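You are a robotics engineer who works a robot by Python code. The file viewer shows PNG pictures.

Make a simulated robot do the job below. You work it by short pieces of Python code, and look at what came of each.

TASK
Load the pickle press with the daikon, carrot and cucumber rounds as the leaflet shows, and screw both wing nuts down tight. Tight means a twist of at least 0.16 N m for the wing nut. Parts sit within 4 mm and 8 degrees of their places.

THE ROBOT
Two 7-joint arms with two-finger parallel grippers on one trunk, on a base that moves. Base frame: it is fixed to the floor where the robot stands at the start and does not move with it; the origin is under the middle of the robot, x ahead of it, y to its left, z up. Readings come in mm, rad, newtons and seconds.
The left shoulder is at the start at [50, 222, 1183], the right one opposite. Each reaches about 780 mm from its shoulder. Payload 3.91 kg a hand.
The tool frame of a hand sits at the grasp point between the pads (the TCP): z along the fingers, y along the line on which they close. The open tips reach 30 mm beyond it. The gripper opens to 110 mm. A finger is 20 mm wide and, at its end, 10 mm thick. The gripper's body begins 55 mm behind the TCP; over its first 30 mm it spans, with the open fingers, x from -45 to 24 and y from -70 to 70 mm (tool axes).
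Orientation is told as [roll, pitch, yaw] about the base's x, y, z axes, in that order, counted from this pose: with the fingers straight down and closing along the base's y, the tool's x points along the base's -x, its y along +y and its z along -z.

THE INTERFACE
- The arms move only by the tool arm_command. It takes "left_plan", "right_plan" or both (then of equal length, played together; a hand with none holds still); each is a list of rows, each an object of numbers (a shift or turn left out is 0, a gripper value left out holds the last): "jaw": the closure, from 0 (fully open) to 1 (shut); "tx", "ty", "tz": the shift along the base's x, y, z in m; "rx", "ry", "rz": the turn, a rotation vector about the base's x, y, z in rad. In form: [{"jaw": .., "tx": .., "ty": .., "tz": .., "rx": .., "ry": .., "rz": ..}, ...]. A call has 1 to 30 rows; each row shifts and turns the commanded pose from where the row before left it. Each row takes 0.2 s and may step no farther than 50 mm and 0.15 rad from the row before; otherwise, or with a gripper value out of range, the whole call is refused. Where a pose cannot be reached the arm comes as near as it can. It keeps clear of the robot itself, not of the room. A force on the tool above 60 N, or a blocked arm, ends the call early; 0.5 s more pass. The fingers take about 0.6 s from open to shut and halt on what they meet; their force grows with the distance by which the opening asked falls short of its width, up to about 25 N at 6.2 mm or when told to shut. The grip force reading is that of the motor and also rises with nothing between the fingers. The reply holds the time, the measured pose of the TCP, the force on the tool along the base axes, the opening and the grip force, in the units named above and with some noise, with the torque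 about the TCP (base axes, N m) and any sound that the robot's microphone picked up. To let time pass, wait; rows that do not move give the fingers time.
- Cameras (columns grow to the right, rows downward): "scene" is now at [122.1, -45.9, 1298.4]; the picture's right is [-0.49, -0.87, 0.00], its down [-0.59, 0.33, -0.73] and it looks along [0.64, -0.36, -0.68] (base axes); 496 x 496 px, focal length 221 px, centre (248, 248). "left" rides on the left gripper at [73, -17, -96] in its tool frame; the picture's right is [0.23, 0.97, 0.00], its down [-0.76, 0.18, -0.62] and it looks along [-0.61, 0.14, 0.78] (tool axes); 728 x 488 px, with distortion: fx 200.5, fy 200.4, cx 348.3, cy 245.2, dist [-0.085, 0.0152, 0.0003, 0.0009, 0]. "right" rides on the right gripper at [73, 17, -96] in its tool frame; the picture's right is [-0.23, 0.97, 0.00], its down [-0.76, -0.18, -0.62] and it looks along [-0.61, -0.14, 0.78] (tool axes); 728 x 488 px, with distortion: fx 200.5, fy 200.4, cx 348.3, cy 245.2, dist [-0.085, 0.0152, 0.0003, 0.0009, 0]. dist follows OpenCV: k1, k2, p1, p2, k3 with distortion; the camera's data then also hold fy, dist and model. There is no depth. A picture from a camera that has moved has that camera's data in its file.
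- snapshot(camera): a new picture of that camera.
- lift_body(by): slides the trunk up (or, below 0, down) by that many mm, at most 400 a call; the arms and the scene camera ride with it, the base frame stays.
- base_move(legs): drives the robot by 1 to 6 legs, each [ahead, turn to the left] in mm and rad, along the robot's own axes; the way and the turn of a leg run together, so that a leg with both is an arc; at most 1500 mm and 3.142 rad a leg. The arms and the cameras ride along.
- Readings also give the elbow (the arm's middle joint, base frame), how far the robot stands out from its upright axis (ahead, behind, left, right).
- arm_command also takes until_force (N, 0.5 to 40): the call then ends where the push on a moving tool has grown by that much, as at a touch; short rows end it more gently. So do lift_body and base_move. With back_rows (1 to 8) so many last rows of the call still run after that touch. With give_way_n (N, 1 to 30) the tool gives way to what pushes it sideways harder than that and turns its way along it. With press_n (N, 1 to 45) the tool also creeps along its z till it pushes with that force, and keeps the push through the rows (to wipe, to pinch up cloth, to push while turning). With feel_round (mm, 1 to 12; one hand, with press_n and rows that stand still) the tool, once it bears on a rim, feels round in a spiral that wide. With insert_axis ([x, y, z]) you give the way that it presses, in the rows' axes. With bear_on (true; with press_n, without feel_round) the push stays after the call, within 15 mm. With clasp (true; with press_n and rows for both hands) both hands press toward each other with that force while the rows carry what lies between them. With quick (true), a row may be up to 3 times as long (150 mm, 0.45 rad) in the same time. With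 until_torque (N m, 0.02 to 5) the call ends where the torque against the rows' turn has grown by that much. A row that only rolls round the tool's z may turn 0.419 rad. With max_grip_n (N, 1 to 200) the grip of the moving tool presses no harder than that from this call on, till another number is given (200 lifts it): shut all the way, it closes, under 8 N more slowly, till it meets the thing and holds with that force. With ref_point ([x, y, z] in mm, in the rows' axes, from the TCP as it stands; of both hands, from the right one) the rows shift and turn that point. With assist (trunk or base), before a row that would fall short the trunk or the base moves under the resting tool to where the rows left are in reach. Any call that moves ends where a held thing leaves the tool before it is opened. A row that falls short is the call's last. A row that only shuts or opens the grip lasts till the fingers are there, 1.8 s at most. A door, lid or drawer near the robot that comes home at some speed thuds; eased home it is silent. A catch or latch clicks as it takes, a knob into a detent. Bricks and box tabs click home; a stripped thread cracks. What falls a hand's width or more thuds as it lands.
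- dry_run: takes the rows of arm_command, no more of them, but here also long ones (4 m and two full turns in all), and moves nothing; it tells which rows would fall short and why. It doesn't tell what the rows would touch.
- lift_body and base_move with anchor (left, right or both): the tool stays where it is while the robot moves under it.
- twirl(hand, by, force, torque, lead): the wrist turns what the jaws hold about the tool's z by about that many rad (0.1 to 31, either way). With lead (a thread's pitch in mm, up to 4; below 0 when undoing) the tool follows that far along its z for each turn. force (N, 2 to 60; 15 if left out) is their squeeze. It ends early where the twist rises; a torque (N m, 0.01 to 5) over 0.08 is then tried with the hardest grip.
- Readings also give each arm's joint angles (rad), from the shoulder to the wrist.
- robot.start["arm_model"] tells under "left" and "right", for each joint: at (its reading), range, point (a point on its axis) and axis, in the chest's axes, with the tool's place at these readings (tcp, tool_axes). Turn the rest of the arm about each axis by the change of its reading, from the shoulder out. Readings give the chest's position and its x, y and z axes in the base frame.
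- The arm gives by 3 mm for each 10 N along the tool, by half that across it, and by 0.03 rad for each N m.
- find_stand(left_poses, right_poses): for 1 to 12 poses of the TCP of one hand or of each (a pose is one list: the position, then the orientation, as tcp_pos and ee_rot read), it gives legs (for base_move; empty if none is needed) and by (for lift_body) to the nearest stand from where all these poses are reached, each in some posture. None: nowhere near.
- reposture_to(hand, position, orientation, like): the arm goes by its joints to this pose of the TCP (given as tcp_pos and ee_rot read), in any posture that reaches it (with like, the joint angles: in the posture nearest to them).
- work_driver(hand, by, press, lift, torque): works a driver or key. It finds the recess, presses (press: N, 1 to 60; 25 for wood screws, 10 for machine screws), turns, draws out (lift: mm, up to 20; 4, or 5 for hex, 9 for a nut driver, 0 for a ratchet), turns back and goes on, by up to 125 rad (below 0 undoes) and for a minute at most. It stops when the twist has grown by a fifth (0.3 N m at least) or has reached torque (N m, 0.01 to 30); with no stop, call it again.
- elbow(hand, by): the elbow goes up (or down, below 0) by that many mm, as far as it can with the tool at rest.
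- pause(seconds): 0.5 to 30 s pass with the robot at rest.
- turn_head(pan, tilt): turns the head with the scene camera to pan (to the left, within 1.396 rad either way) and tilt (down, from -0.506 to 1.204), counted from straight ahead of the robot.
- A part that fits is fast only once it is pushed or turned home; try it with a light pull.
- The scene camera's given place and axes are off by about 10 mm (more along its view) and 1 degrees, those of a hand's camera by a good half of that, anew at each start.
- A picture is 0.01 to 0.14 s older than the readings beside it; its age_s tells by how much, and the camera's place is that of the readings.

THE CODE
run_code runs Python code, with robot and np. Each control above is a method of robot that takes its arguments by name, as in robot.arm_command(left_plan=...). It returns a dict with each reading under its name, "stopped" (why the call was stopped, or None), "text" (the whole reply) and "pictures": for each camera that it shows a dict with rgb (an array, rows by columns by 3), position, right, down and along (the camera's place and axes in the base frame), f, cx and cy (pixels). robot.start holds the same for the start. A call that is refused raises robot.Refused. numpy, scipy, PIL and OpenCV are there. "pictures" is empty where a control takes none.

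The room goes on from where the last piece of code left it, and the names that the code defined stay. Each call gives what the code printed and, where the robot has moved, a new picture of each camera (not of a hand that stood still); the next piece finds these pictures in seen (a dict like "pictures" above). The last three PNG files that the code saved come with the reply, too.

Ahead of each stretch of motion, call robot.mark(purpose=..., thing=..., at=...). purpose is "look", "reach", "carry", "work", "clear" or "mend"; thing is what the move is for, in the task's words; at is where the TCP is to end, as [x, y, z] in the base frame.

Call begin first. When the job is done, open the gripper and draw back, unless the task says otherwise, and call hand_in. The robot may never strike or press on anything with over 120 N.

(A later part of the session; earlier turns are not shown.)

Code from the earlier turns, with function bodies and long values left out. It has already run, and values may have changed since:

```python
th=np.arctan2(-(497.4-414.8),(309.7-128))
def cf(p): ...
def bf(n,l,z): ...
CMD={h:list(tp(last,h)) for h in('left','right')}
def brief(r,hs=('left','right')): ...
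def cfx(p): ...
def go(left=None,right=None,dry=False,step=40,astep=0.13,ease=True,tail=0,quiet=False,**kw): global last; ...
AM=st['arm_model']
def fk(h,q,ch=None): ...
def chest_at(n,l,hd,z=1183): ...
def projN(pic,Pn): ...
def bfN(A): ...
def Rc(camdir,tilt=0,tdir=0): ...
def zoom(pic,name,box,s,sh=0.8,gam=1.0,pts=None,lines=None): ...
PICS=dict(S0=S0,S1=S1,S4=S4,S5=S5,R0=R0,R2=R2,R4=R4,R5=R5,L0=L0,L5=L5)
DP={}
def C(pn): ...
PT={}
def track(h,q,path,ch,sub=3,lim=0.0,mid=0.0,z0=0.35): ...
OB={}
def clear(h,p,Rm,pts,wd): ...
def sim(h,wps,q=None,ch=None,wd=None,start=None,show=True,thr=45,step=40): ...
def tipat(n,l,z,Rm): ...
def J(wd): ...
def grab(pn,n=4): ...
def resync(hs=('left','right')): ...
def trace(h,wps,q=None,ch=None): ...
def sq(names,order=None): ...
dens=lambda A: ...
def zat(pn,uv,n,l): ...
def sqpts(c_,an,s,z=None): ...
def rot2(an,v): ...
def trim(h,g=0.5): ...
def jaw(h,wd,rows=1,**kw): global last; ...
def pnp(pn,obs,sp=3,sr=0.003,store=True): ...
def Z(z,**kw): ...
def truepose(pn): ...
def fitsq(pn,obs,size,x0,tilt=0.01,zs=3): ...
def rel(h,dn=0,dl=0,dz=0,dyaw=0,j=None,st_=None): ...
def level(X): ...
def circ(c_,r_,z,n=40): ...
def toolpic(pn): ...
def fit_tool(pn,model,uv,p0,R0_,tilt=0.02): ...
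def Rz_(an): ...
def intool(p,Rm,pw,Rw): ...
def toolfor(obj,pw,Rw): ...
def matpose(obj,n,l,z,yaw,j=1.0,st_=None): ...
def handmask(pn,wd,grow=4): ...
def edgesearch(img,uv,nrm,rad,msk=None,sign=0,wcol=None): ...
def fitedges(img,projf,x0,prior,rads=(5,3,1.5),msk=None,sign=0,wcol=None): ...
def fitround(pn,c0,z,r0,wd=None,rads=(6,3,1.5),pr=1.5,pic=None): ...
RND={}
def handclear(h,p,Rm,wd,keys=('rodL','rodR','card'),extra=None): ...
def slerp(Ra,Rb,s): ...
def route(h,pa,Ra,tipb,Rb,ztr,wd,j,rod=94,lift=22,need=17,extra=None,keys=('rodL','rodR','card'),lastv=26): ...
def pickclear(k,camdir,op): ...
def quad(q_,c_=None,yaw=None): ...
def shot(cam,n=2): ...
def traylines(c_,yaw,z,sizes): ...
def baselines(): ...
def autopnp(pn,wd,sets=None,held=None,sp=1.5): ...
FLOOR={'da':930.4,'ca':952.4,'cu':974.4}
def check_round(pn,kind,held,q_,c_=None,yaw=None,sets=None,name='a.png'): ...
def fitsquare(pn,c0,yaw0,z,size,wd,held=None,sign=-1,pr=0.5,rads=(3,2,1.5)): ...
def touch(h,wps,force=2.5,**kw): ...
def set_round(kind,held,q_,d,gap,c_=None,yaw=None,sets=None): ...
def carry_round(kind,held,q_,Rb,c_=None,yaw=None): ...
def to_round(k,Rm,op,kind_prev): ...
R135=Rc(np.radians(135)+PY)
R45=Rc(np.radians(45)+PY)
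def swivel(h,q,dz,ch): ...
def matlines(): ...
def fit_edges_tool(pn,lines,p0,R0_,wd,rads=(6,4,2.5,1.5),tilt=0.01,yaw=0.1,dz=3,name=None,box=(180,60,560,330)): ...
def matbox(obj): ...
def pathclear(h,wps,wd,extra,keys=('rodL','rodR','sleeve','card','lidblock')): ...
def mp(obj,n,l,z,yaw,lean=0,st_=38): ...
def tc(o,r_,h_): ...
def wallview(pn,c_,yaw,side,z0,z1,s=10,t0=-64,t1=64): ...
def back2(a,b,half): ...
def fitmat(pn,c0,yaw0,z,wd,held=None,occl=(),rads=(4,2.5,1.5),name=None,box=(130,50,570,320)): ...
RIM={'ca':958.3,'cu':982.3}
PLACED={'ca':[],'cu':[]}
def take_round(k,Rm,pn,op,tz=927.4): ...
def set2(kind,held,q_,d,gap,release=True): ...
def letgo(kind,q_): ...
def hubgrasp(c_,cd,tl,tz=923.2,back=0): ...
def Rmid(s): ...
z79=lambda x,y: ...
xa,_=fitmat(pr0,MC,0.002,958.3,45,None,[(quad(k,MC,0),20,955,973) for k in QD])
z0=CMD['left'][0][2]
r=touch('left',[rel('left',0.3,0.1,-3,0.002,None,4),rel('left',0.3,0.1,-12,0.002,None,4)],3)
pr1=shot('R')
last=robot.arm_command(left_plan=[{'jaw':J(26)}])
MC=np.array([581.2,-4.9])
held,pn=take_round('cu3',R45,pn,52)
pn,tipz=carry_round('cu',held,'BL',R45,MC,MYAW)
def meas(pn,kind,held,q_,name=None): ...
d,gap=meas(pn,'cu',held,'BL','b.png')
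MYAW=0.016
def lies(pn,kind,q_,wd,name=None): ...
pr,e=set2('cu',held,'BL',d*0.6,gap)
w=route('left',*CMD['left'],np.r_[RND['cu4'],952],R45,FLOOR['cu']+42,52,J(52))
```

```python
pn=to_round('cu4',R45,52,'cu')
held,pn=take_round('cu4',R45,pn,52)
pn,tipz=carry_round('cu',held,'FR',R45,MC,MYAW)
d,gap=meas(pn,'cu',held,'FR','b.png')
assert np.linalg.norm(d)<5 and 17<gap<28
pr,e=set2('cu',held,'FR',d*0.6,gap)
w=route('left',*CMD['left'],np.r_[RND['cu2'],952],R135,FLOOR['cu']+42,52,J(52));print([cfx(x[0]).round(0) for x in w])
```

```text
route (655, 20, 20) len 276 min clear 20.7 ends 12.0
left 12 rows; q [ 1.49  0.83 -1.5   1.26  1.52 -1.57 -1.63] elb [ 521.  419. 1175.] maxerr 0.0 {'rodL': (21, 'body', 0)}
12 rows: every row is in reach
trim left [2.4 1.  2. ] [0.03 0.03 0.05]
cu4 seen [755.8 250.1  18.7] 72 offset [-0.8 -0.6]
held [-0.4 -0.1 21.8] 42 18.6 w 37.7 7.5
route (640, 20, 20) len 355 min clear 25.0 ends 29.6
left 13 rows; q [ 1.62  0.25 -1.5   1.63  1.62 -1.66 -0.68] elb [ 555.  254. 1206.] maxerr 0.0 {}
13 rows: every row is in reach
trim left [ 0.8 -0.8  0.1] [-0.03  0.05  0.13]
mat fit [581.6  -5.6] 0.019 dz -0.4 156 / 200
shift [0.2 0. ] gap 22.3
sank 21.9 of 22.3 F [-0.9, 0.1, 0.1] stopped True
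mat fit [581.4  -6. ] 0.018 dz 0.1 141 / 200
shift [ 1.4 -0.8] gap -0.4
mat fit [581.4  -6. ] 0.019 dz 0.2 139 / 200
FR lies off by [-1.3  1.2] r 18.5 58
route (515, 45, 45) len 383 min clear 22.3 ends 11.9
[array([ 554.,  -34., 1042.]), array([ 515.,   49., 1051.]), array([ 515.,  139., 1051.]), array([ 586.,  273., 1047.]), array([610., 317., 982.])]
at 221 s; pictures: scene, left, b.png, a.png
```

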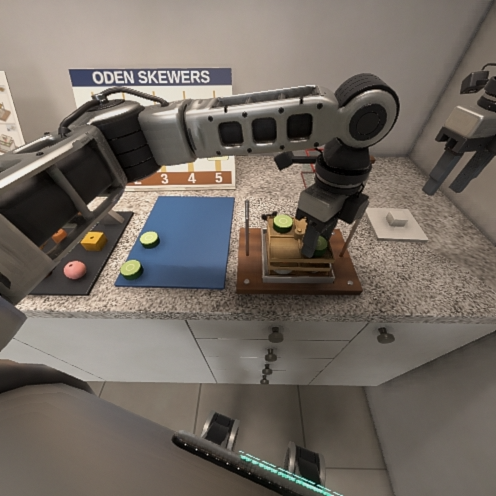

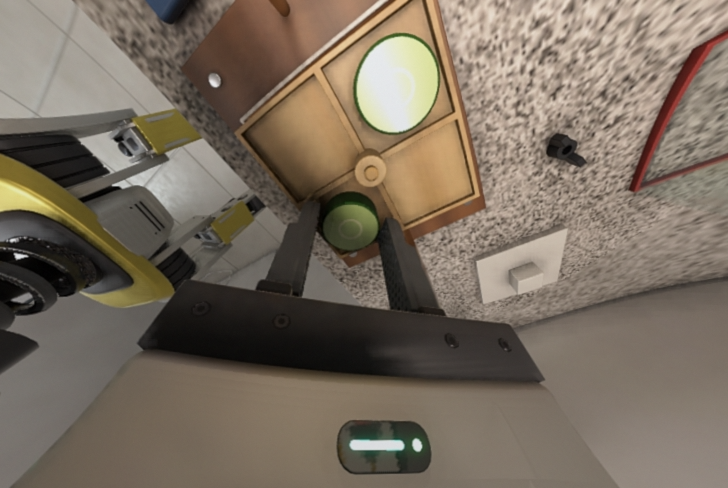

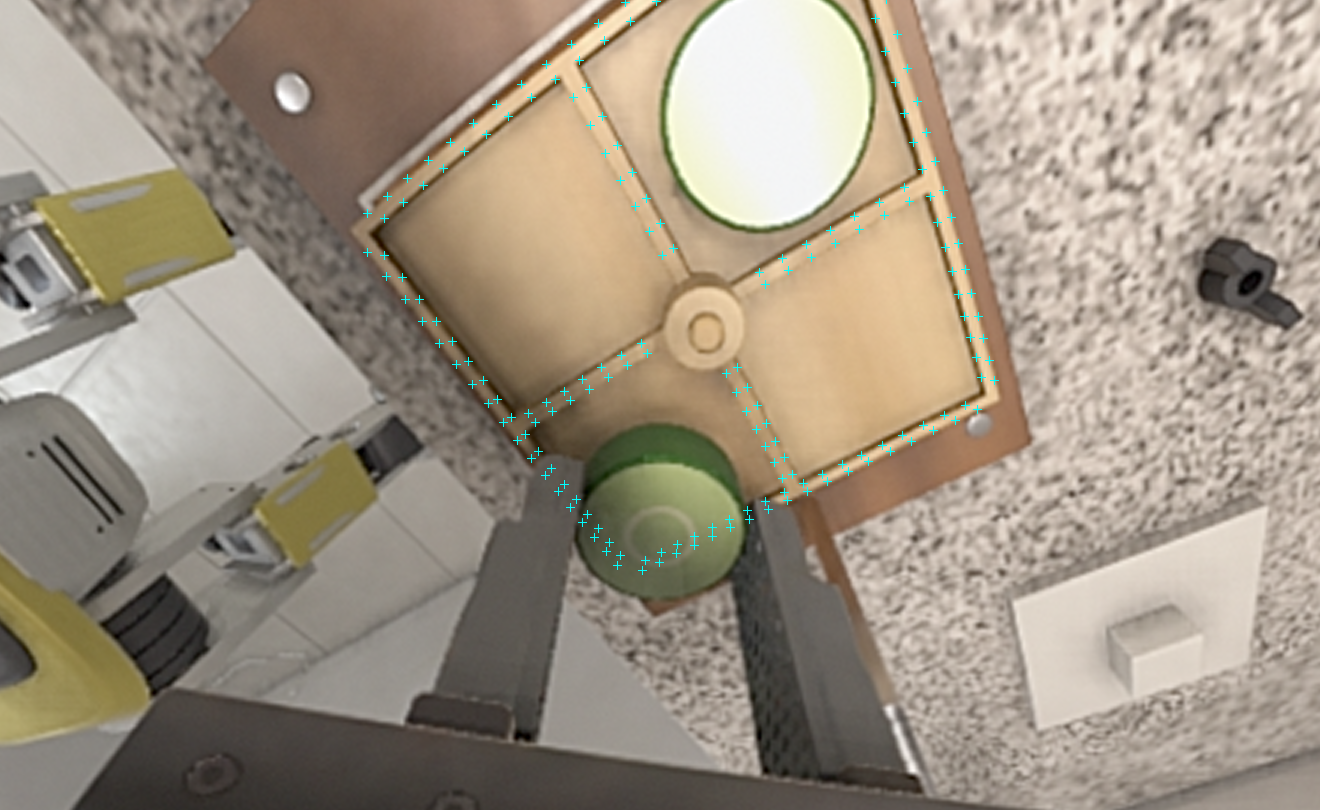

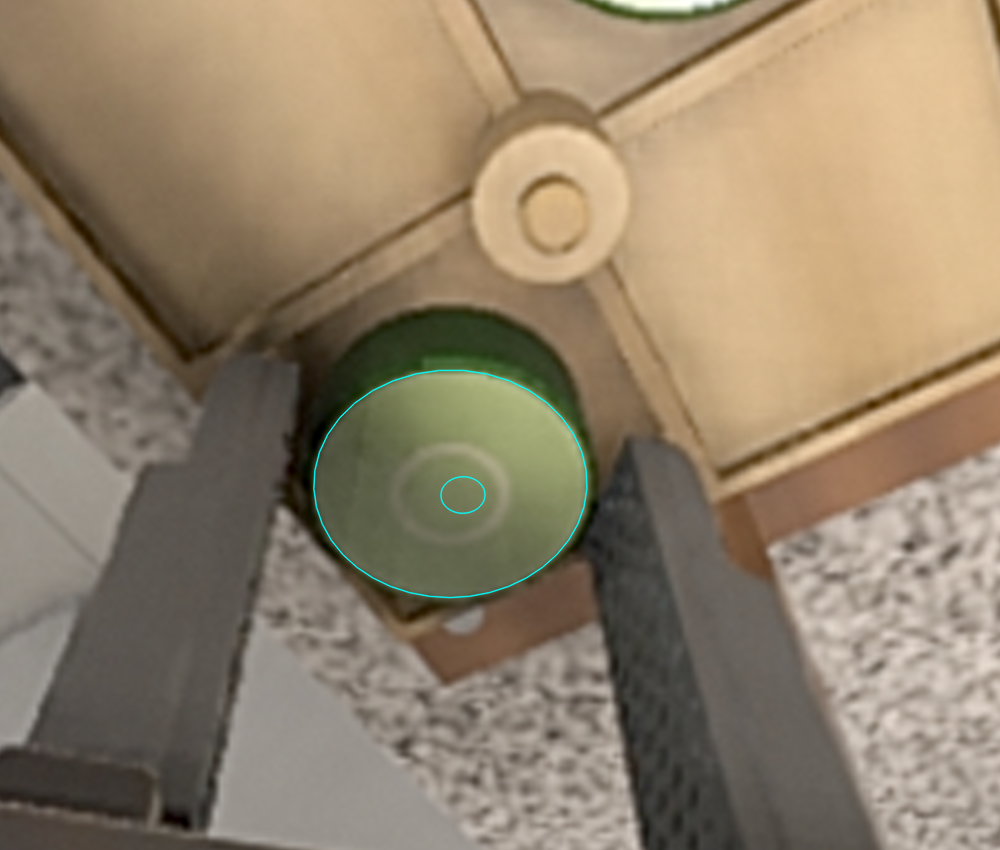

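```python
pn=to_round('cu2',R135,52,'cu')
held,pn=take_round('cu2',R135,pn,52)
pn,tipz=carry_round('cu',held,'BR',R135,MC,MYAW)
d,gap=meas(pn,'cu',held,'BR','b.png')
assert np.linalg.norm(d)<5 and 17<gap<28
pr,e=set2('cu',held,'BR',d*0.6,gap)
w=route('left',*CMD['left'],np.r_[RND['cu1'],952],R135,FLOOR['cu']+42,52,J(52));print([cfx(x[0]).round(0) for x in w])
```

```text
route (515, 45, 45) len 383 min clear 22.3 ends 11.9
left 17 rows; q [ 1.53  1.34 -1.55  1.98  1.55 -1.55  0.15] elb [ 417.  531. 1179.] maxerr 0.0 {'rodL': (23, 'finger', 5), 'rodR': (20, 'body', 0)}
18 rows: every row is in reach
trim left [-0.6  0.1 -1.5] [-0.07 -0.28  0.07]
cu2 seen [610.4 317.3  18.6] 72 offset [ 1.5 -0.4]
held [-1.2  0.  22.8] 42 18.8 w 37.7 7.6
route (640, 20, 20) len 355 min clear 26.5 ends 30.8
left 13 rows; q [ 1.65  0.24 -1.51  1.41  1.63 -1.66  0.69] elb [ 553.  250. 1207.] maxerr 0.0 {}
13 rows: every row is in reach
trim left [-2.4 -2.2 -1.3] [ 0.03 -0.25  0.11]
mat fit [582.   -5.8] 0.018 dz -1.3 104 / 200
shift [3.1 1.9] gap 21.5
sank 22.3 of 21.5 F [-0.1, 0.3, 0.9] stopped True
mat fit [581.7  -5.9] 0.016 dz 1.0 84 / 200
shift [-0.3 -1. ] gap -1.8
mat fit [581.7  -5.8] 0.016 dz 0.9 86 / 200
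BR lies off by [-0.7  1.5] r 18.6 39
route (640, 20, 45) len 394 min clear 23.4 ends 13.8
[array([ 610.,  -32., 1042.]), array([ 640.,   74., 1051.]), array([ 640.,  139., 1051.]), array([ 555.,  280., 1047.]), array([527., 327., 982.])]
at 233 s; pictures: scene, left, b.png, a.png
```

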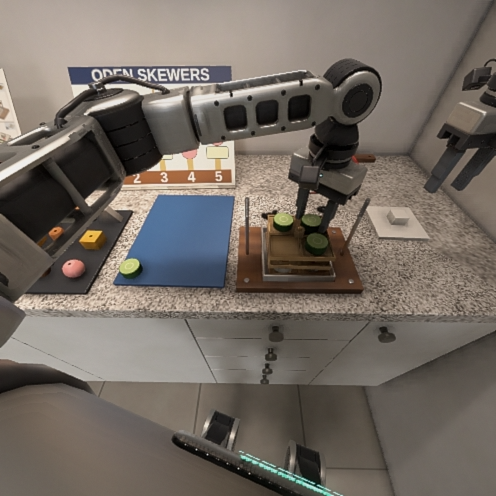

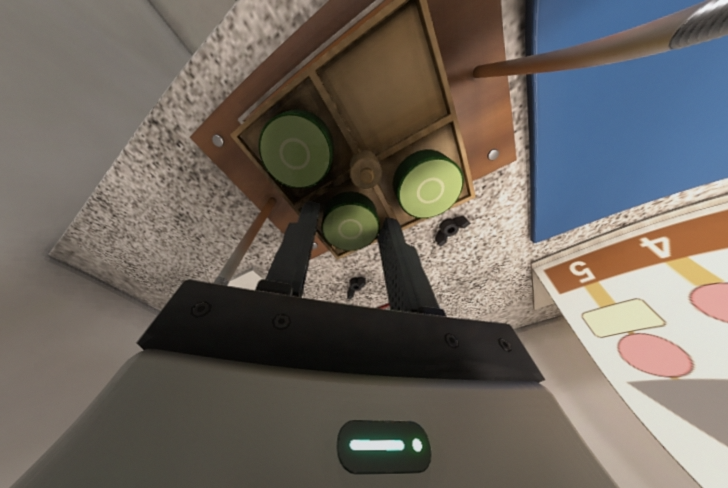

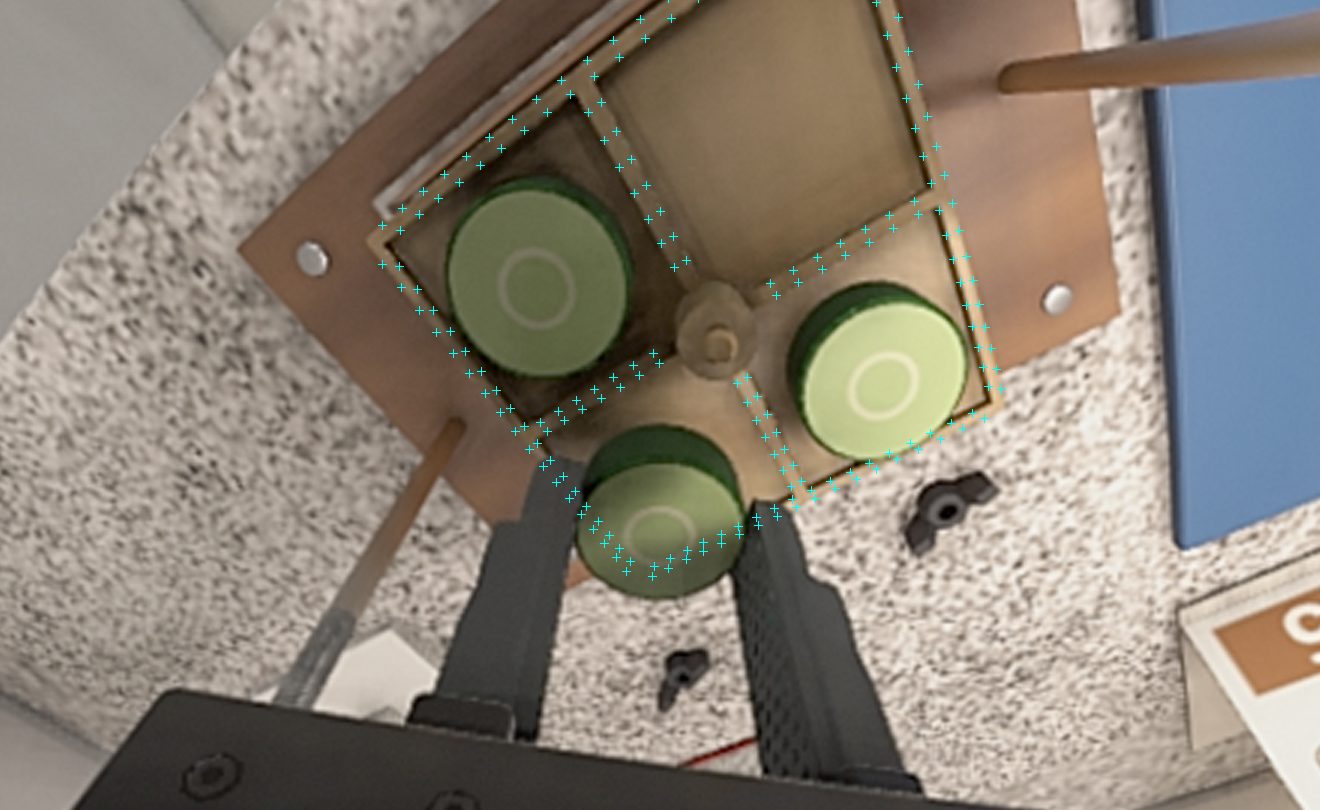

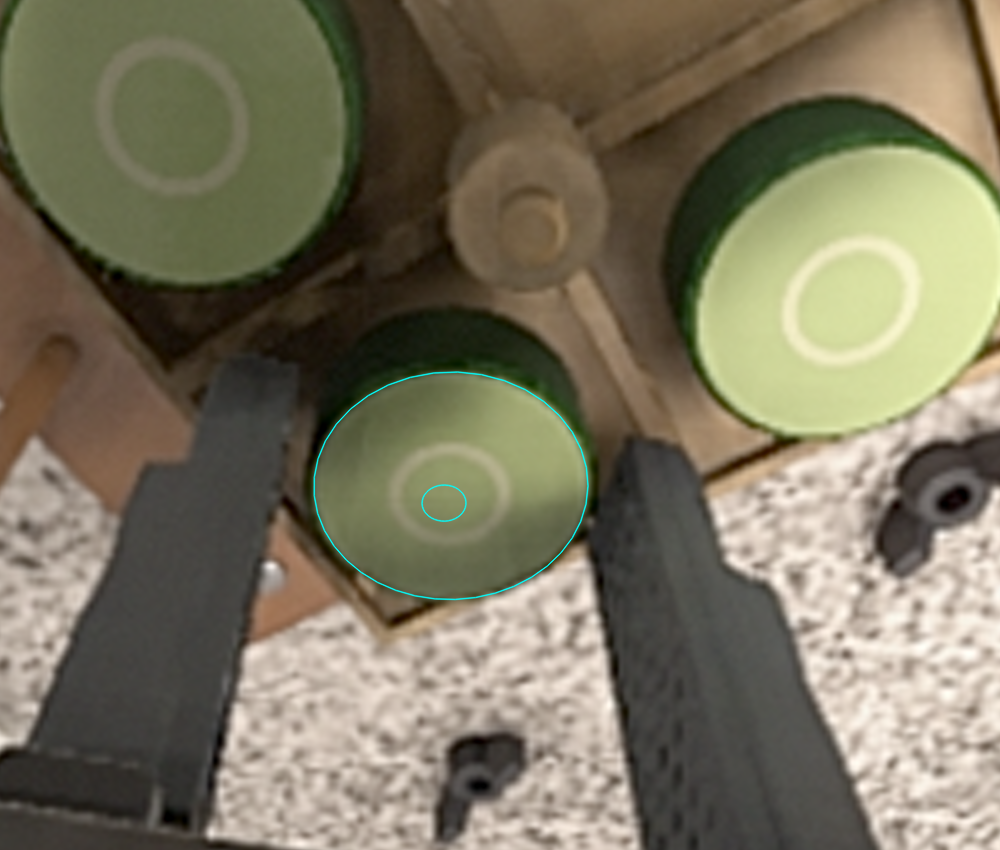

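```python
pn=to_round('cu1',R135,52,'cu')
held,pn=take_round('cu1',R135,pn,52)
pn,tipz=carry_round('cu',held,'FL',R135,MC,MYAW)
d,gap=meas(pn,'cu',held,'FL','b.png')
assert np.linalg.norm(d)<5 and 17<gap<28
pr,e=set2('cu',held,'FL',d*0.6,gap)
brief(last,['left','right'])
```

```text
route (640, 20, 45) len 394 min clear 23.4 ends 13.8
left 15 rows; q [ 1.53  1.57 -1.56  2.31  1.55 -1.55  0.25] elb [ 356.  559. 1179.] maxerr 0.0 {'rodR': (22, 'body', 0)}
15 rows: every row is in reach
trim left [ 1.4  2.  -0.2] [-0.13 -0.02  0.03]
cu1 seen [528.5 326.7  18.7] 72 offset [-0.2 -1.9]
held [ 0.1 -0.1 19.5] 42 18.7 w 38.5 7.3
route (515, 20, 20) len 316 min clear 23.4 ends 27.4
left 12 rows; q [ 1.64  0.44 -1.49  1.81  1.66 -1.66  0.89] elb [ 553.  310. 1201.] maxerr 0.0 {'rodL': (27, 'body', 11)}
12 rows: every row is in reach
trim left [-1.6  0.7 -1.1] [-0.12  0.07  0.09]
mat fit [581.   -5.8] 0.016 dz 1.7 49 / 200
shift [ 1.2 -1.3] gap 19.4
sank 22.9 of 19.4 F [-0.7, -0.6, 0.6] stopped True
Traceback (most recent call last):
  File "code130", line 6, in <module>
    pr,e=set2('cu',held,'FL',d*0.6,gap)
         ~~~~^^^^^^^^^^^^^^^^^^^^^^^^^^
  File "code111", line 21, in set2
    assert abs(z0-CMD['left'][0][2]-gap)<2.8,'touched at the wrong height'
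           ^^^^^^^^^^^^^^^^^^^^^^^^^^^^^^^^^
AssertionError: touched at the wrong height
at 244 s; pictures: scene, left, b.png
```

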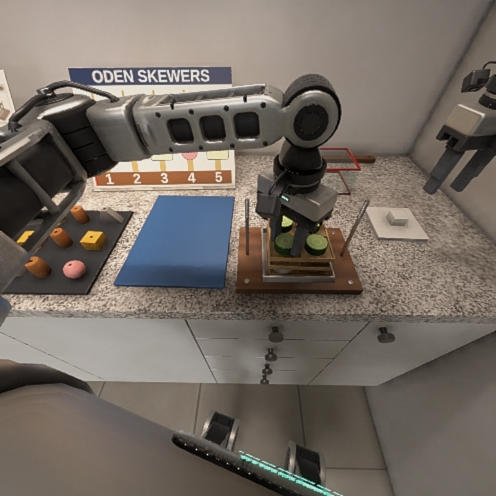

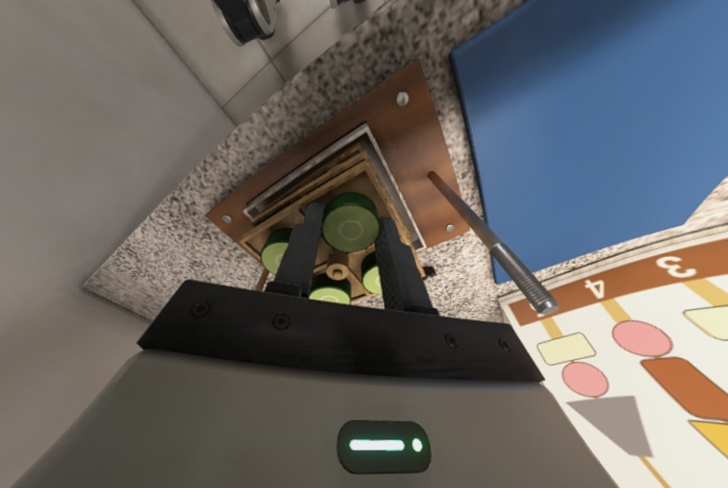

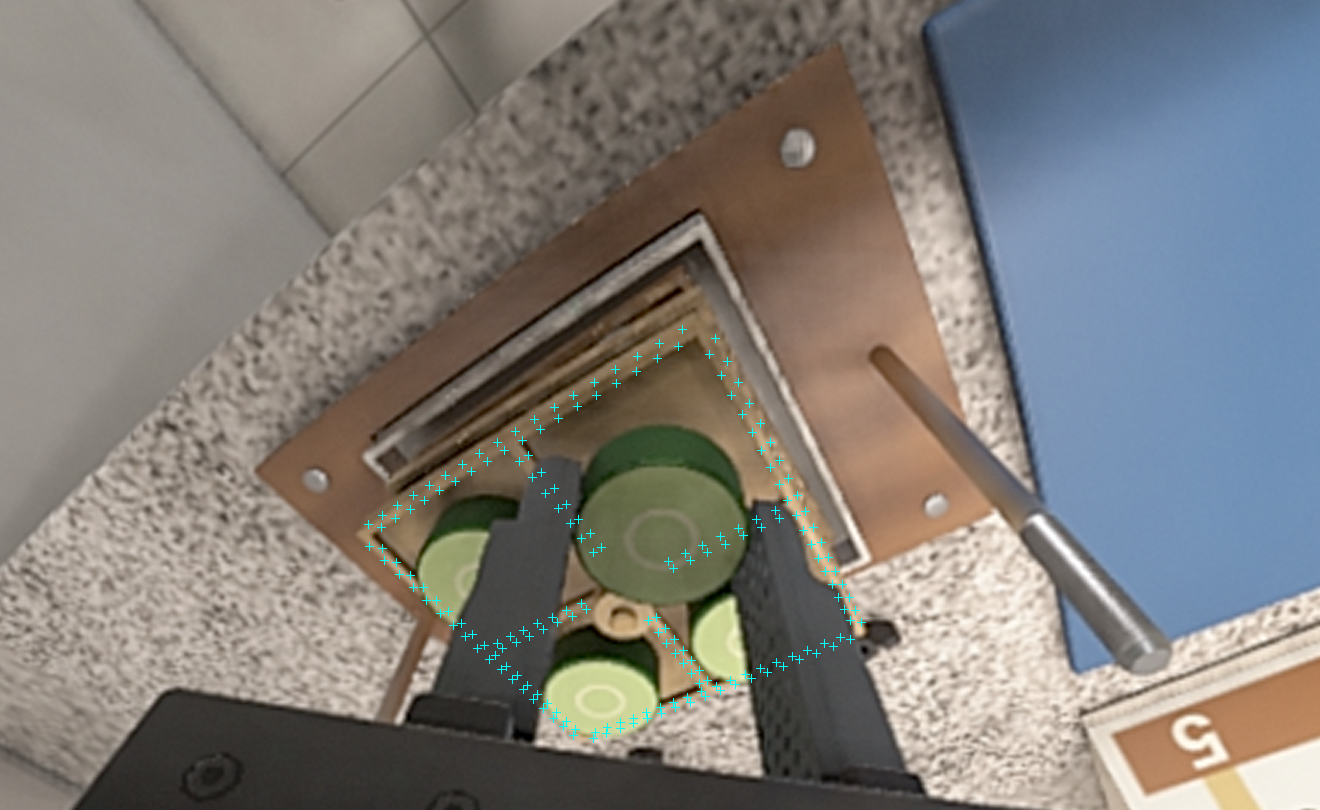

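```python
pn=shot('L');e,g=meas(pn,'cu',held,'FL')
if np.linalg.norm(e)<2.0: pr,e=letgo('cu','FL')
brief(last,['left','right'])
```

```text
mat fit [581.6  -5.4] 0.018 dz 0.7 35 / 200
shift [ 0.4 -0.2] gap -1.9
mat fit [581.6  -5.8] 0.017 dz 0.5 34 / 200
FL lies off by [-1.3  0.8] r 18.5 46
left cf [ 554.1   23.  1015.6] rpy [-0.002, -0.002, -0.754] F [0.3, -0.3, -0.7] T [0.0, 0.02, -0.02] w 44.1 gf 0.1 q [1.534, 0.442, -1.449, 1.822, 1.564, -1.679, 0.888] elb [ 555.  310. 1173.]
right cf [ 630.5 -255.5 1090.3] rpy [0.0, 0.004, 3.338] F [-0.1, -0.2, 1.1] T [-0.01, -0.01, -0.02] w 44.7 gf 0.1 q [1.868, 0.511, -1.756, 1.169, -1.319, 1.634, 0.178] elb [ 355. -339. 1257.]
t 244.2 chestz 1181.6 stopped None ["left joints allow a turn about the tool's z of: [3.84, -2.094]", 'stops so far: 1']
at 244 s; pictures: scene, left, a.png
```

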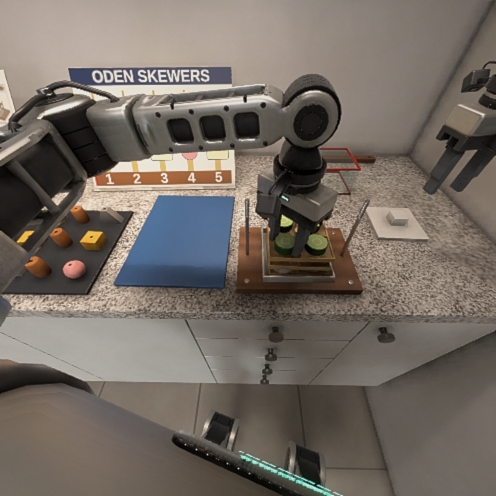

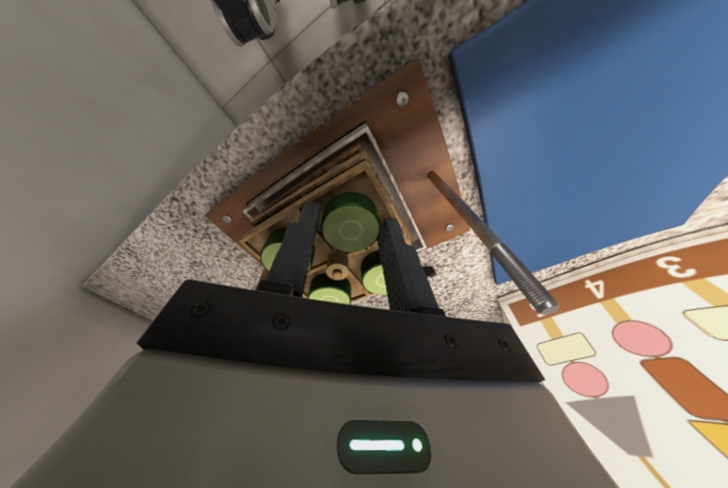

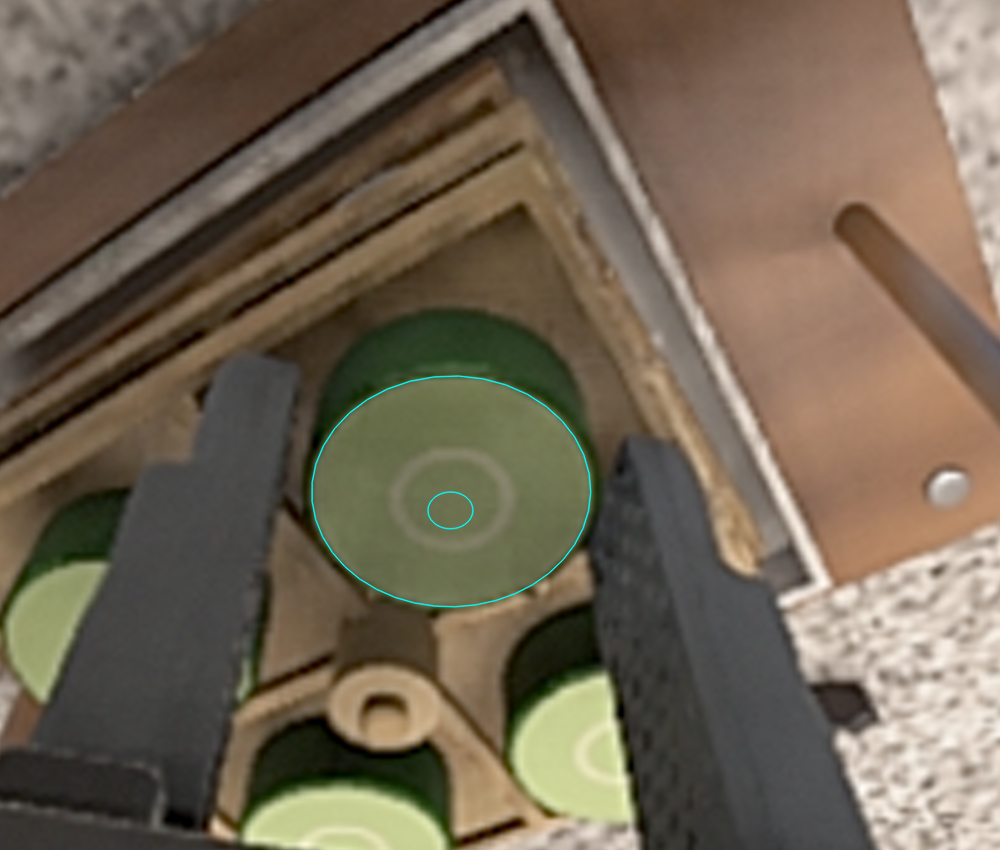

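```python
print(np.array(AM['right']['range']).round(2).tolist())
def anchorq(h,q,p,Rm,h0,h1):
    for hd in np.linspace(h0,h1,14)[1:]: q=track(h,q,[(p,Rm,None)],chest_at(149,77,hd),3,0.5,0.003,0.35)[-1][0]
    return q
qr=np.array(last['right_joint angles']);SL=np.array([894.7,-132.2]);SLY=0.04
OBsl=OB.pop('sleeve')
for HD in(0.45,0.55):
  ch=chest_at(149,77,HD);q0=anchorq('right',qr,*CMD['right'],-0.27,HD);print('HD',HD,q0.round(2),cf(fk('right',q0,ch)[2][3]))
  for cd0 in(np.pi/2,-np.pi/2):
    Ra=Rc(cd0+SLY);pa=tipat(*(SL+rot2(SLY,(-61.5,0))),972,Ra)
    print(' cam',round(cd0,2));q1=sim('right',[(pa+[0,0,45],Ra,J(30)),(pa,Ra,J(30))],q=q0,ch=ch,thr=50)
    obj=intool(pa,Ra,bf(*SL,989),Rz_(SLY));sg=-np.sign(cd0)
    w=[mp(obj,885,-125,1030,SLY+sg*0.1),mp(obj,830,-85,1075,SLY+sg*0.9),mp(obj,770,-40,1088,SLY+sg*1.9),mp(obj,715,-10,1092,0.02+sg*2.8),mp(obj,670,-5,1092,0.02+sg*np.pi),mp(obj,581,-5,1090,0.02+sg*np.pi),mp(obj,581,-5,1005,0.02+sg*np.pi)]
    sim('right',w[:-1],q=q1,ch=ch,thr=50,wd=4);q2=sim('right',w,q=q1,ch=ch,thr=50,wd=4)
    w=[mp(obj,885,-125,1030,SLY),mp(obj,770,-40,1088,0.03),mp(obj,680,-5,1092,0.02),mp(obj,581,-5,1090,0.02),mp(obj,581,-5,1005,0.02)]
    print('  B:',end='');sim('right',w[:-1],q=q1,ch=ch,thr=50,wd=4)
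OB['sleeve']=OBsl
```

```text
[[-1.15, 2.97], [-0.4, 2.57], [-2.57, 2.57], [0.03, 2.51], [-2.86, 2.86], [-2.01, 2.01], [-3.0, 3.0]]
HD 0.45 [ 2.1   1.74 -1.69  1.85 -1.55  1.98  0.37] [ 396. -380. 1165.]
 cam 1.57
right 13 rows; q [ 1.68  0.95 -1.74  0.91 -1.47  1.54 -1.21] elb [ 560. -228. 1199.] maxerr 0.0 {'wallR': (37, 'elbow', 0)}
right 69 rows; q [ 1.59  1.06 -1.22  1.86 -1.45  1.92 -3.  ] elb [ 545. -256. 1193.] maxerr 0.0 {}
right 71 rows; q [ 1.44  1.11 -1.33  1.93 -1.58  1.71 -3.  ] elb [ 537. -269. 1169.] maxerr 0.0 {'rodR': (42, 'cam', 70)}
  B:right 12 rows; q [ 2.11  1.18 -1.7   2.32 -1.17  1.7   0.01] elb [ 511. -291. 1249.] maxerr 0.0 {}
 cam -1.57
right 16 rows; q [ 1.68  0.95 -1.76  0.91 -1.46  1.53  1.93] elb [ 560. -228. 1200.] maxerr 0.0 {'wallR': (36, 'elbow', 0)}
right 28 rows; q [ 2.06  1.07 -1.81  1.86 -1.3   1.69 -0.36] elb [ 529. -266. 1253.] maxerr 0.0 {}
right 30 rows; q [ 1.89  1.11 -1.88  1.93 -1.44  1.5  -0.34] elb [ 533. -270. 1225.] maxerr 0.0 {}
  B:right 12 rows; q [ 2.31  1.16 -1.92  2.32 -1.14  1.62  3.  ] elb [ 502. -293. 1270.] maxerr 0.0 {}
HD 0.55 [ 1.96  1.9  -1.51  1.89 -1.56  2.01  0.33] [ 397. -370. 1154.]
 cam 1.57
right 13 rows; q [ 1.53  1.15 -1.47  1.04 -1.62  1.62 -1.17] elb [ 564. -239. 1179.] maxerr 0.0 {'wallR': (45, 'elbow', 0)}
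right 69 rows; q [ 1.59  1.23 -1.22  1.95 -1.42  1.92 -3.  ] elb [ 551. -259. 1193.] maxerr 0.0 {}
right 71 rows; q [ 1.4   1.28 -1.29  2.02 -1.56  1.7  -3.  ] elb [ 541. -272. 1171.] maxerr 0.0 {'rodR': (42, 'cam', 70)}
  B:right 12 rows; q [ 2.02  1.33 -1.56  2.39 -1.16  1.79  0.07] elb [ 526. -286. 1222.] maxerr 0.0 {}
 cam -1.57
right 16 rows; q [ 1.51  1.15 -1.43  1.04 -1.63  1.63  1.97] elb [ 564. -238. 1177.] maxerr 0.0 {'wallR': (44, 'elbow', 0)}
right 28 rows; q [ 2.13  1.24 -1.85  1.95 -1.31  1.74 -0.33] elb [ 538. -268. 1240.] maxerr 0.0 {}
right 30 rows; q [ 1.95  1.28 -1.92  2.02 -1.47  1.54 -0.32] elb [ 538. -273. 1215.] maxerr 0.0 {}
  B:right 12 rows; q [ 2.19  1.33 -1.74  2.39 -1.15  1.75  3.  ] elb [ 521. -289. 1233.] maxerr 0.0 {}
at 244 s; pictures: none, as the robot has not moved
```

```python
OB.pop('sleeve',None);OBlid=OB.pop('lidblock',None)
Rpre=Rc(-0.7);ppre=tipat(672,-165,1055,Rpre)
qp=sim('right',[(ppre,Rpre,J(30))])
def cornertip(n,l,z,Rm): return bf(n,l,z)-Rm@np.array([-10,0,30.])   # TCP so that the lower corner of the tips is at (n,l,z)
for HD in(0.55,0.65,0.75):
  ch=chest_at(149,77,HD);q0=anchorq('right',qp,ppre,Rpre,-0.27,HD);print('HD',HD,q0.round(2),cf(fk('right',q0,ch)[2][3]),'sh',cf(fk('right',q0,ch)[2][1]))
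  Rl_=Rc(0);pl=tipat(705,-269,925,Rl_);q1=sim('right',[(pl+[0,0,60],Rl_,J(50)),(pl,Rl_,J(50))],q=q0,ch=ch,thr=50)
  q2=sim('right',[(tipat(700,-200,1020,Rl_),Rl_,1),(tipat(680,-10,1035,Rl_),Rl_,1),(tipat(581,-5,1030,Rl_),Rl_,1),(tipat(581,-5,1012,Rl_),Rl_,1)],q=q1,ch=ch,thr=50,wd=33)
  for tl in(0.85,0.95,1.05):
    Rd=Rc(0.03,tl,0.03);Rm1=Rc(0.03,tl*.5,0.03)
    w=[(tipat(590,-5,1060,Rl_),Rl_,J(60)),(tipat(760,-60,1060,Rm1),Rm1,J(60)),(cornertip(1000,-200,980,Rd),Rd,J(70)),(cornertip(1042,-211,925,Rd),Rd,J(70))]
    print(' tl',tl,end=' ');q3=sim('right',w,q=q2,ch=ch,thr=45)
  for nm,xy in(('R',(582.3,-105)),('L',(577,93.9))):
    Rn=Rc(0.5);print(' nut',nm,end=' ');sim('right',[(tipat(700,xy[1],1080,Rn),Rn,J(20)),(tipat(*xy,1080,Rn),Rn,J(20))],q=q0,ch=ch,thr=0)
OB['sleeve']=OBsl;OB['lidblock']=OBlid
```

```text
right 8 rows; q [ 1.85  0.22 -1.78  0.94 -1.27  1.61  1.13] elb [ 403. -267. 1257.] maxerr 0.0 {}
HD 0.55 [ 2.15  1.64 -1.8   1.85 -1.51  1.91  1.47] [ 464. -340. 1178.] sh [ 308.  -86. 1183.]
right 9 rows; q [ 1.71  1.76 -1.81  1.59 -1.6   1.48  0.38] elb [ 432. -357. 1173.] maxerr 0.0 {}
right 12 rows; q [ 1.75  1.35 -1.57  2.25 -1.43  1.68  1.45] elb [ 528. -287. 1198.] maxerr 0.0 {'rodL': (48, 'body', 11), 'rodR': (49, 'body', 11)}
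 tl 0.85 right 16 rows; q [ 1.32  0.78 -1.39  0.04 -1.24  0.57 -0.45] elb [ 597. -138. 1131.] maxerr 12.3 {'rodR': (0, 'elbow', 15), 'wallB': (23, 'tip', 15), 'counter': (44, 'body', 15)}
 tl 0.95 right 16 rows; q [ 1.51  0.38 -1.01  0.03 -0.95  0.7  -1.02] elb [ 598.  -19. 1176.] maxerr 401.7 {'wallB': (25, 'tip', 15), 'counter': (35, 'body', 15)}
 tl 1.05 right 16 rows; q [ 1.21  0.96 -1.5   0.43 -1.3   0.25 -0.16] elb [ 579. -194. 1119.] maxerr 0.0 {'rodR': (29, 'elbow', 15), 'wallB': (27, 'tip', 15), 'counter': (26, 'body', 15)}
 nut R right 13 rows; q [ 2.13  1.64 -1.65  2.21 -1.3   1.98  0.68] elb [ 464. -340. 1182.] maxerr 0.0 {}
 nut L right 14 rows; q [ 2.07  0.94 -1.75  2.02 -1.21  1.65  1.12] elb [ 572. -193. 1271.] maxerr 0.0 {}
HD 0.65 [ 2.11  1.81 -1.68  1.9  -1.55  2.    1.45] [ 467. -329. 1155.] sh [ 323.  -70. 1183.]
right 9 rows; q [ 1.48  1.92 -1.64  1.62 -1.55  1.42  0.35] elb [ 431. -348. 1189.] maxerr 0.0 {}
right 12 rows; q [ 1.44  1.52 -1.23  2.32 -1.43  1.72  1.46] elb [ 529. -285. 1185.] maxerr 0.0 {'rodL': (48, 'body', 11), 'rodR': (49, 'body', 11)}
 tl 0.85 right 16 rows; q [ 1.24  0.94 -1.14  0.12 -1.45  0.58 -0.41] elb [ 608. -142. 1130.] maxerr 1.4 {'rodR': (4, 'elbow', 15), 'wallB': (23, 'tip', 15), 'counter': (44, 'body', 15)}
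 tl 0.95 right 16 rows; q [ 1.12  1.12 -1.27  0.49 -1.48  0.4  -0.1 ] elb [ 588. -194. 1124.] maxerr 0.0 {'rodR': (32, 'elbow', 15), 'wallB': (25, 'tip', 15), 'counter': (35, 'body', 15)}
 tl 1.05 right 16 rows; q [ 1.11  1.18 -1.42  0.62 -1.52  0.22  0.09] elb [ 580. -211. 1127.] maxerr 0.0 {'wallB': (27, 'tip', 15), 'counter': (26, 'body', 15)}
 nut R right 13 rows; q [ 1.58  1.83 -1.1   2.26 -1.25  1.94  0.63] elb [ 452. -339. 1192.] maxerr 0.0 {}
 nut L right 14 rows; q [ 2.07  1.1  -1.72  2.11 -1.22  1.71  1.17] elb [ 586. -191. 1254.] maxerr 0.0 {}
HD 0.75 [ 1.96  1.97 -1.5   1.93 -1.56  2.01  1.41] [ 464. -319. 1148.] sh [ 337.  -51. 1183.]
right 9 rows; q [ 1.38  2.08 -1.62  1.64 -1.49  1.35  0.3 ] elb [ 430. -334. 1206.] maxerr 0.0 {}
right 12 rows; q [ 1.17  1.74 -0.99  2.39 -1.39  1.65  1.43] elb [ 520. -286. 1206.] maxerr 0.0 {'rodL': (48, 'body', 11), 'rodR': (49, 'body', 11)}
 tl 0.85 right 16 rows; q [ 1.02  1.21 -1.06  0.44 -1.51  0.56 -0.18] elb [ 602. -178. 1128.] maxerr 0.0 {'rodR': (23, 'elbow', 15), 'wallB': (23, 'tip', 15), 'counter': (44, 'body', 15)}
 tl 0.95 right 16 rows; q [ 0.93  1.3  -1.17  0.62 -1.46  0.37 -0.02] elb [ 589. -202. 1132.] maxerr 0.0 {'rodR': (43, 'upper', 15), 'wallB': (25, 'tip', 15), 'counter': (35, 'body', 15)}
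 tl 1.05 right 16 rows; q [ 0.93  1.35 -1.33  0.72 -1.51  0.18  0.16] elb [ 583. -213. 1137.] maxerr 0.0 {'wallB': (27, 'tip', 15), 'counter': (26, 'body', 15)}
 nut R right 13 rows; q [ 1.14  2.19 -0.84  2.3  -1.14  1.67  0.47] elb [ 406. -331. 1262.] maxerr 0.0 {}
 nut L right 14 rows; q [ 1.88  1.25 -1.47  2.19 -1.25  1.83  1.23] elb [ 603. -182. 1219.] maxerr 0.0 {}
at 244 s; pictures: none, as the robot has not moved
```

```python
wl=route('left',*CMD['left'],np.array([470,290,1040.]),R135,1035,45,J(45));wl[0]=wl[0][:2]+(None,)+wl[0][3:];wl[-1]=wl[-1][:3]
print([cfx(x[0]).round(0) for x in wl]);sim('left',wl,thr=40)
Rpre=Rc(-0.8);ppre=tipat(685,-175,1025,Rpre);wr=[(ppre,Rpre,J(30))]
qp=sim('right',wr,thr=60);d=go(left=wl,right=wr,dry=True)
HD=0.5;ch=chest_at(149,77,HD);q0=anchorq('right',qp,ppre,Rpre,-0.27,HD);print(q0.round(2),cf(fk('right',q0,ch)[2][3]))
print([round(min(v[0] for v in clear('right',ppre,Rpre,fk('right',anchorq('right',qp,ppre,Rpre,-0.27,h_),chest_at(149,77,h_))[2],30).values())) for h_ in(-.1,.1,.3,.5)])
print(last['robot x, y, heading'],last['robot x, y, heading'][2]-th)
```

```text
route (500, 20, 20) len 292 min clear 19.1 ends 10.5
[array([ 553.,   22., 1038.]), array([ 537.,   38., 1057.]), array([ 500.,   74., 1065.]), array([ 500.,  114., 1065.]), array([ 470.,  290., 1070.])]
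left 10 rows; q [ 1.76  1.5  -1.39  2.48  1.88 -1.78  0.53] elb [ 374.  554. 1193.] maxerr 0.0 {'rodL': (17, 'body', 0)}
right 9 rows; q [ 1.78  0.19 -1.8   0.85 -1.29  1.57  1.17] elb [ 410. -262. 1240.] maxerr 0.0 {}
10 rows: every row is in reach
[ 2.03  1.57 -1.83  1.78 -1.53  1.77  1.52] [ 459. -346. 1187.]
[84, 82, 67, 67]
[167.1, 8.5, -0.699] -0.2723310423460507
at 244 s; pictures: scene
```

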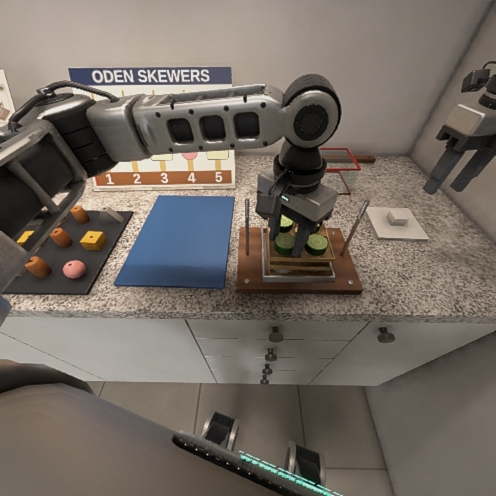

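```python
wl=route('left',*CMD['left'],np.array([520,310,1040.]),R135,1035,45,J(45));wl[0]=wl[0][:2]+(None,)+wl[0][3:];wl[-1]=wl[-1][:3]
sim('left',wl,thr=40);d=go(left=wl,right=wr,dry=True);assert 'short' not in d['text']
robot.mark(purpose='clear',thing='cucumber round',at=wl[-1][0].tolist())
r=go(left=wl,right=wr)
pr2=shot('R');ps=shot('S')
robot.mark(purpose='reach',thing='clear frame',at=tipat(833,-134,972,Rc(-np.pi/2)).tolist())
r=robot.base_move(legs=[[0,0.775]],anchor='right');last=r;print(r['stopped'],r['robot x, y, heading'])
last=robot.turn_head(pan=-0.62,tilt=0.8);resync();brief(last,['left','right']);print(cf(np.r_[last['robot x, y, heading'][:2],0]),last['robot x, y, heading'][2]-th)
zr=zoom(PICS[pr2],'a.png',(0,0,728,330),1.9,gam=0.8)
```

```text
route (515, 45, 20) len 307 min clear 19.3 ends 10.5
left 11 rows; q [ 1.75  1.48 -1.44  2.3   1.79 -1.79  0.35] elb [ 378.  552. 1192.] maxerr 0.0 {'rodL': (17, 'body', 0)}
10 rows: every row is in reach
left cf [ 520.7  308.2 1071.2] rpy [-0.003, 0.001, -0.755] F [0.8, -0.3, -0.2] T [0.02, -0.03, 0.01] w 44.1 gf 0.1 q [1.524, 1.473, -1.203, 2.295, 1.785, -1.812, 0.358] elb [ 382.  548. 1190.]
right cf [ 684.6 -177.2 1055.4] rpy [-0.001, 0.004, 2.338] F [0.8, -0.2, -0.5] T [0.01, -0.01, -0.01] w 29.9 gf 0.1 q [1.785, 0.195, -1.805, 0.864, -1.292, 1.564, 1.18] elb [ 411. -264. 1242.]
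t 246.6 chestz 1181.8 stopped None ["left joints allow a turn about the tool's z of: [3.316, -2.618]", "right joints allow a turn about the tool's z of: [1.92, -4.189]", 'stops so far: 1']
None [169.5, 12.2, 0.111]
left cf [ 239.4  505.4 1071.3] rpy [0.0, -0.001, 0.054] F [0.2, -0.3, -0.3] T [-0.03, 0.0, -0.01] w 44.1 gf 0.0 q [1.52, 1.47, -1.185, 2.292, 1.792, -1.822, 0.361] elb [ -30.  571. 1184.]
right cf [ 693.8 -158.3 1056. ] rpy [0.003, 0.005, 2.378] F [-1.3, 0.5, -0.7] T [-0.02, 0.02, -0.01] w 29.9 gf 0.0 q [2.075, 1.587, -1.848, 1.789, -1.534, 1.794, 1.511] elb [ 476. -333. 1182.]
t 255.4 chestz 1180.1 stopped None ['stops so far: 1']
[149.  81.   0.] 0.5396689576539493
at 255 s; pictures: scene, right, left, a.png
```

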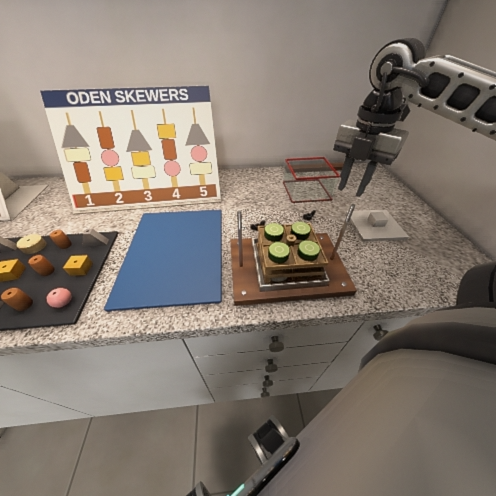

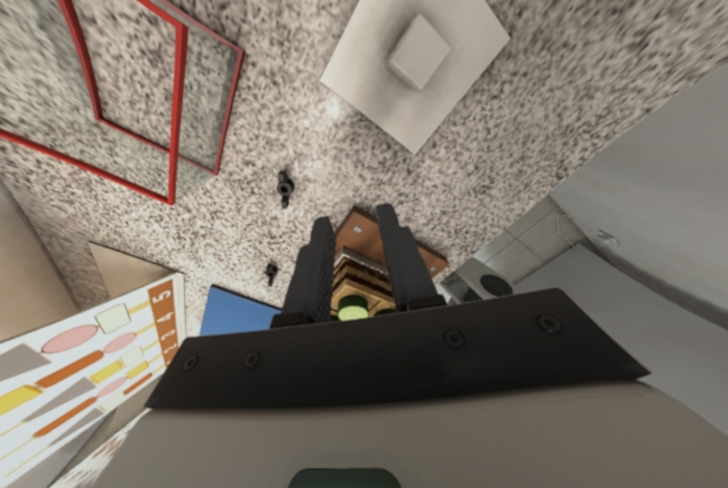

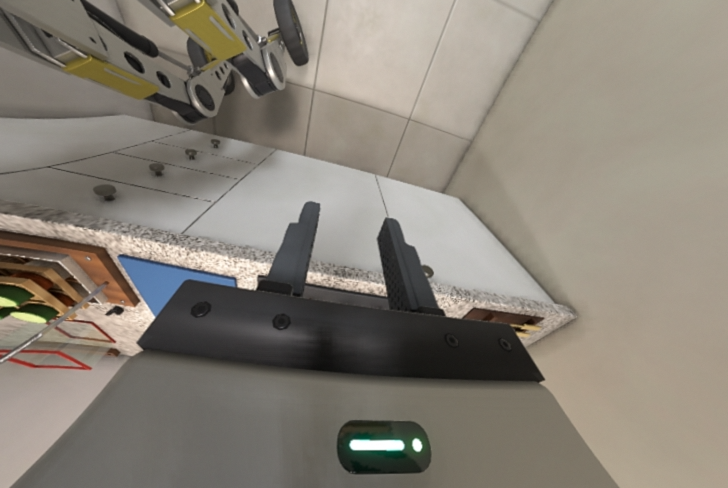

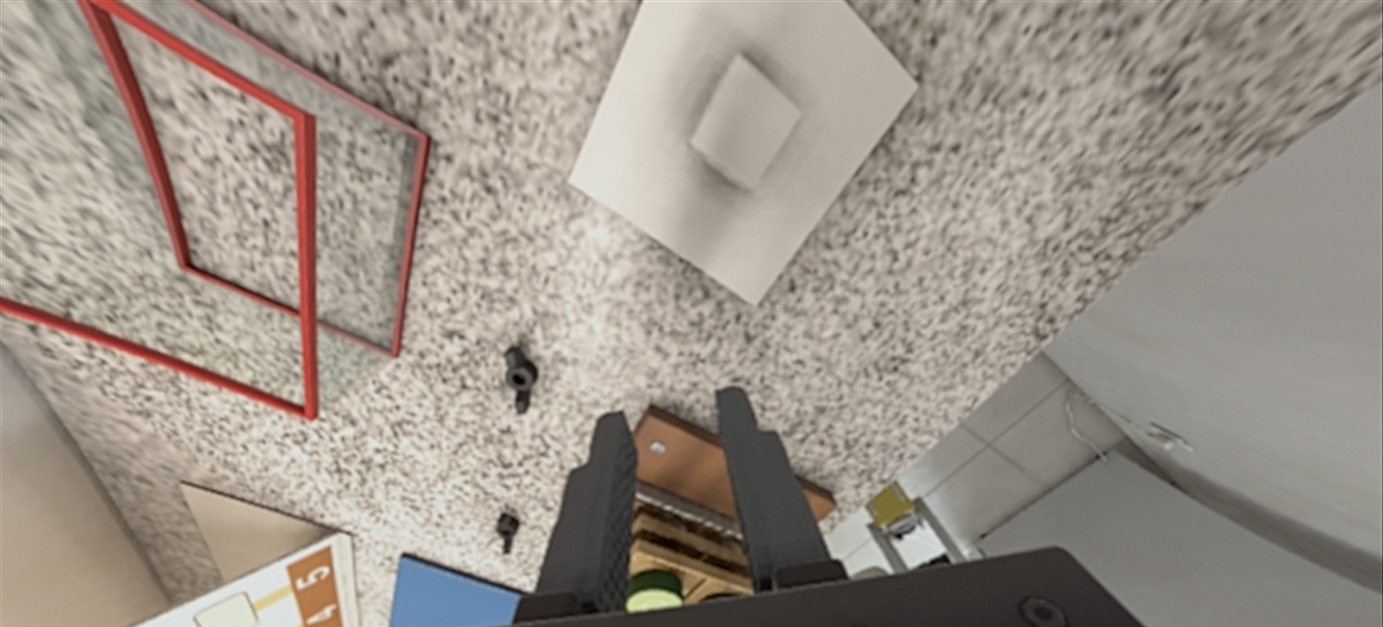

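```python
pr3=shot('R');ps=shot('S')
Ls=[sqpts(np.r_[SL,989],SLY,125),sqpts(np.r_[SL,910],SLY,125),sqpts(np.array([705.5,-269,917.8]),-0.01,116)]
zr=zoom(PICS[pr3],'a.png',(0,0,540,300),2.6,gam=0.8,lines=[projN(C(pr3),bfN(dens(L))) for L in Ls],pts=list(projN(C(pr3),bfN(np.array([PT[k] for k in('sBR','bBR','bFR','nutL','nutR')])))))
zs=zoom(PICS[ps],'b.png',(215,140,425,320),6,gam=0.8,pts=list(projN(C(ps),bfN(np.array([PT[k] for k in('sFL','sFR','bFL','bFR','rodL1','rodR1','nutR')])))))
```

```text
at 255 s; pictures: a.png, b.png
```

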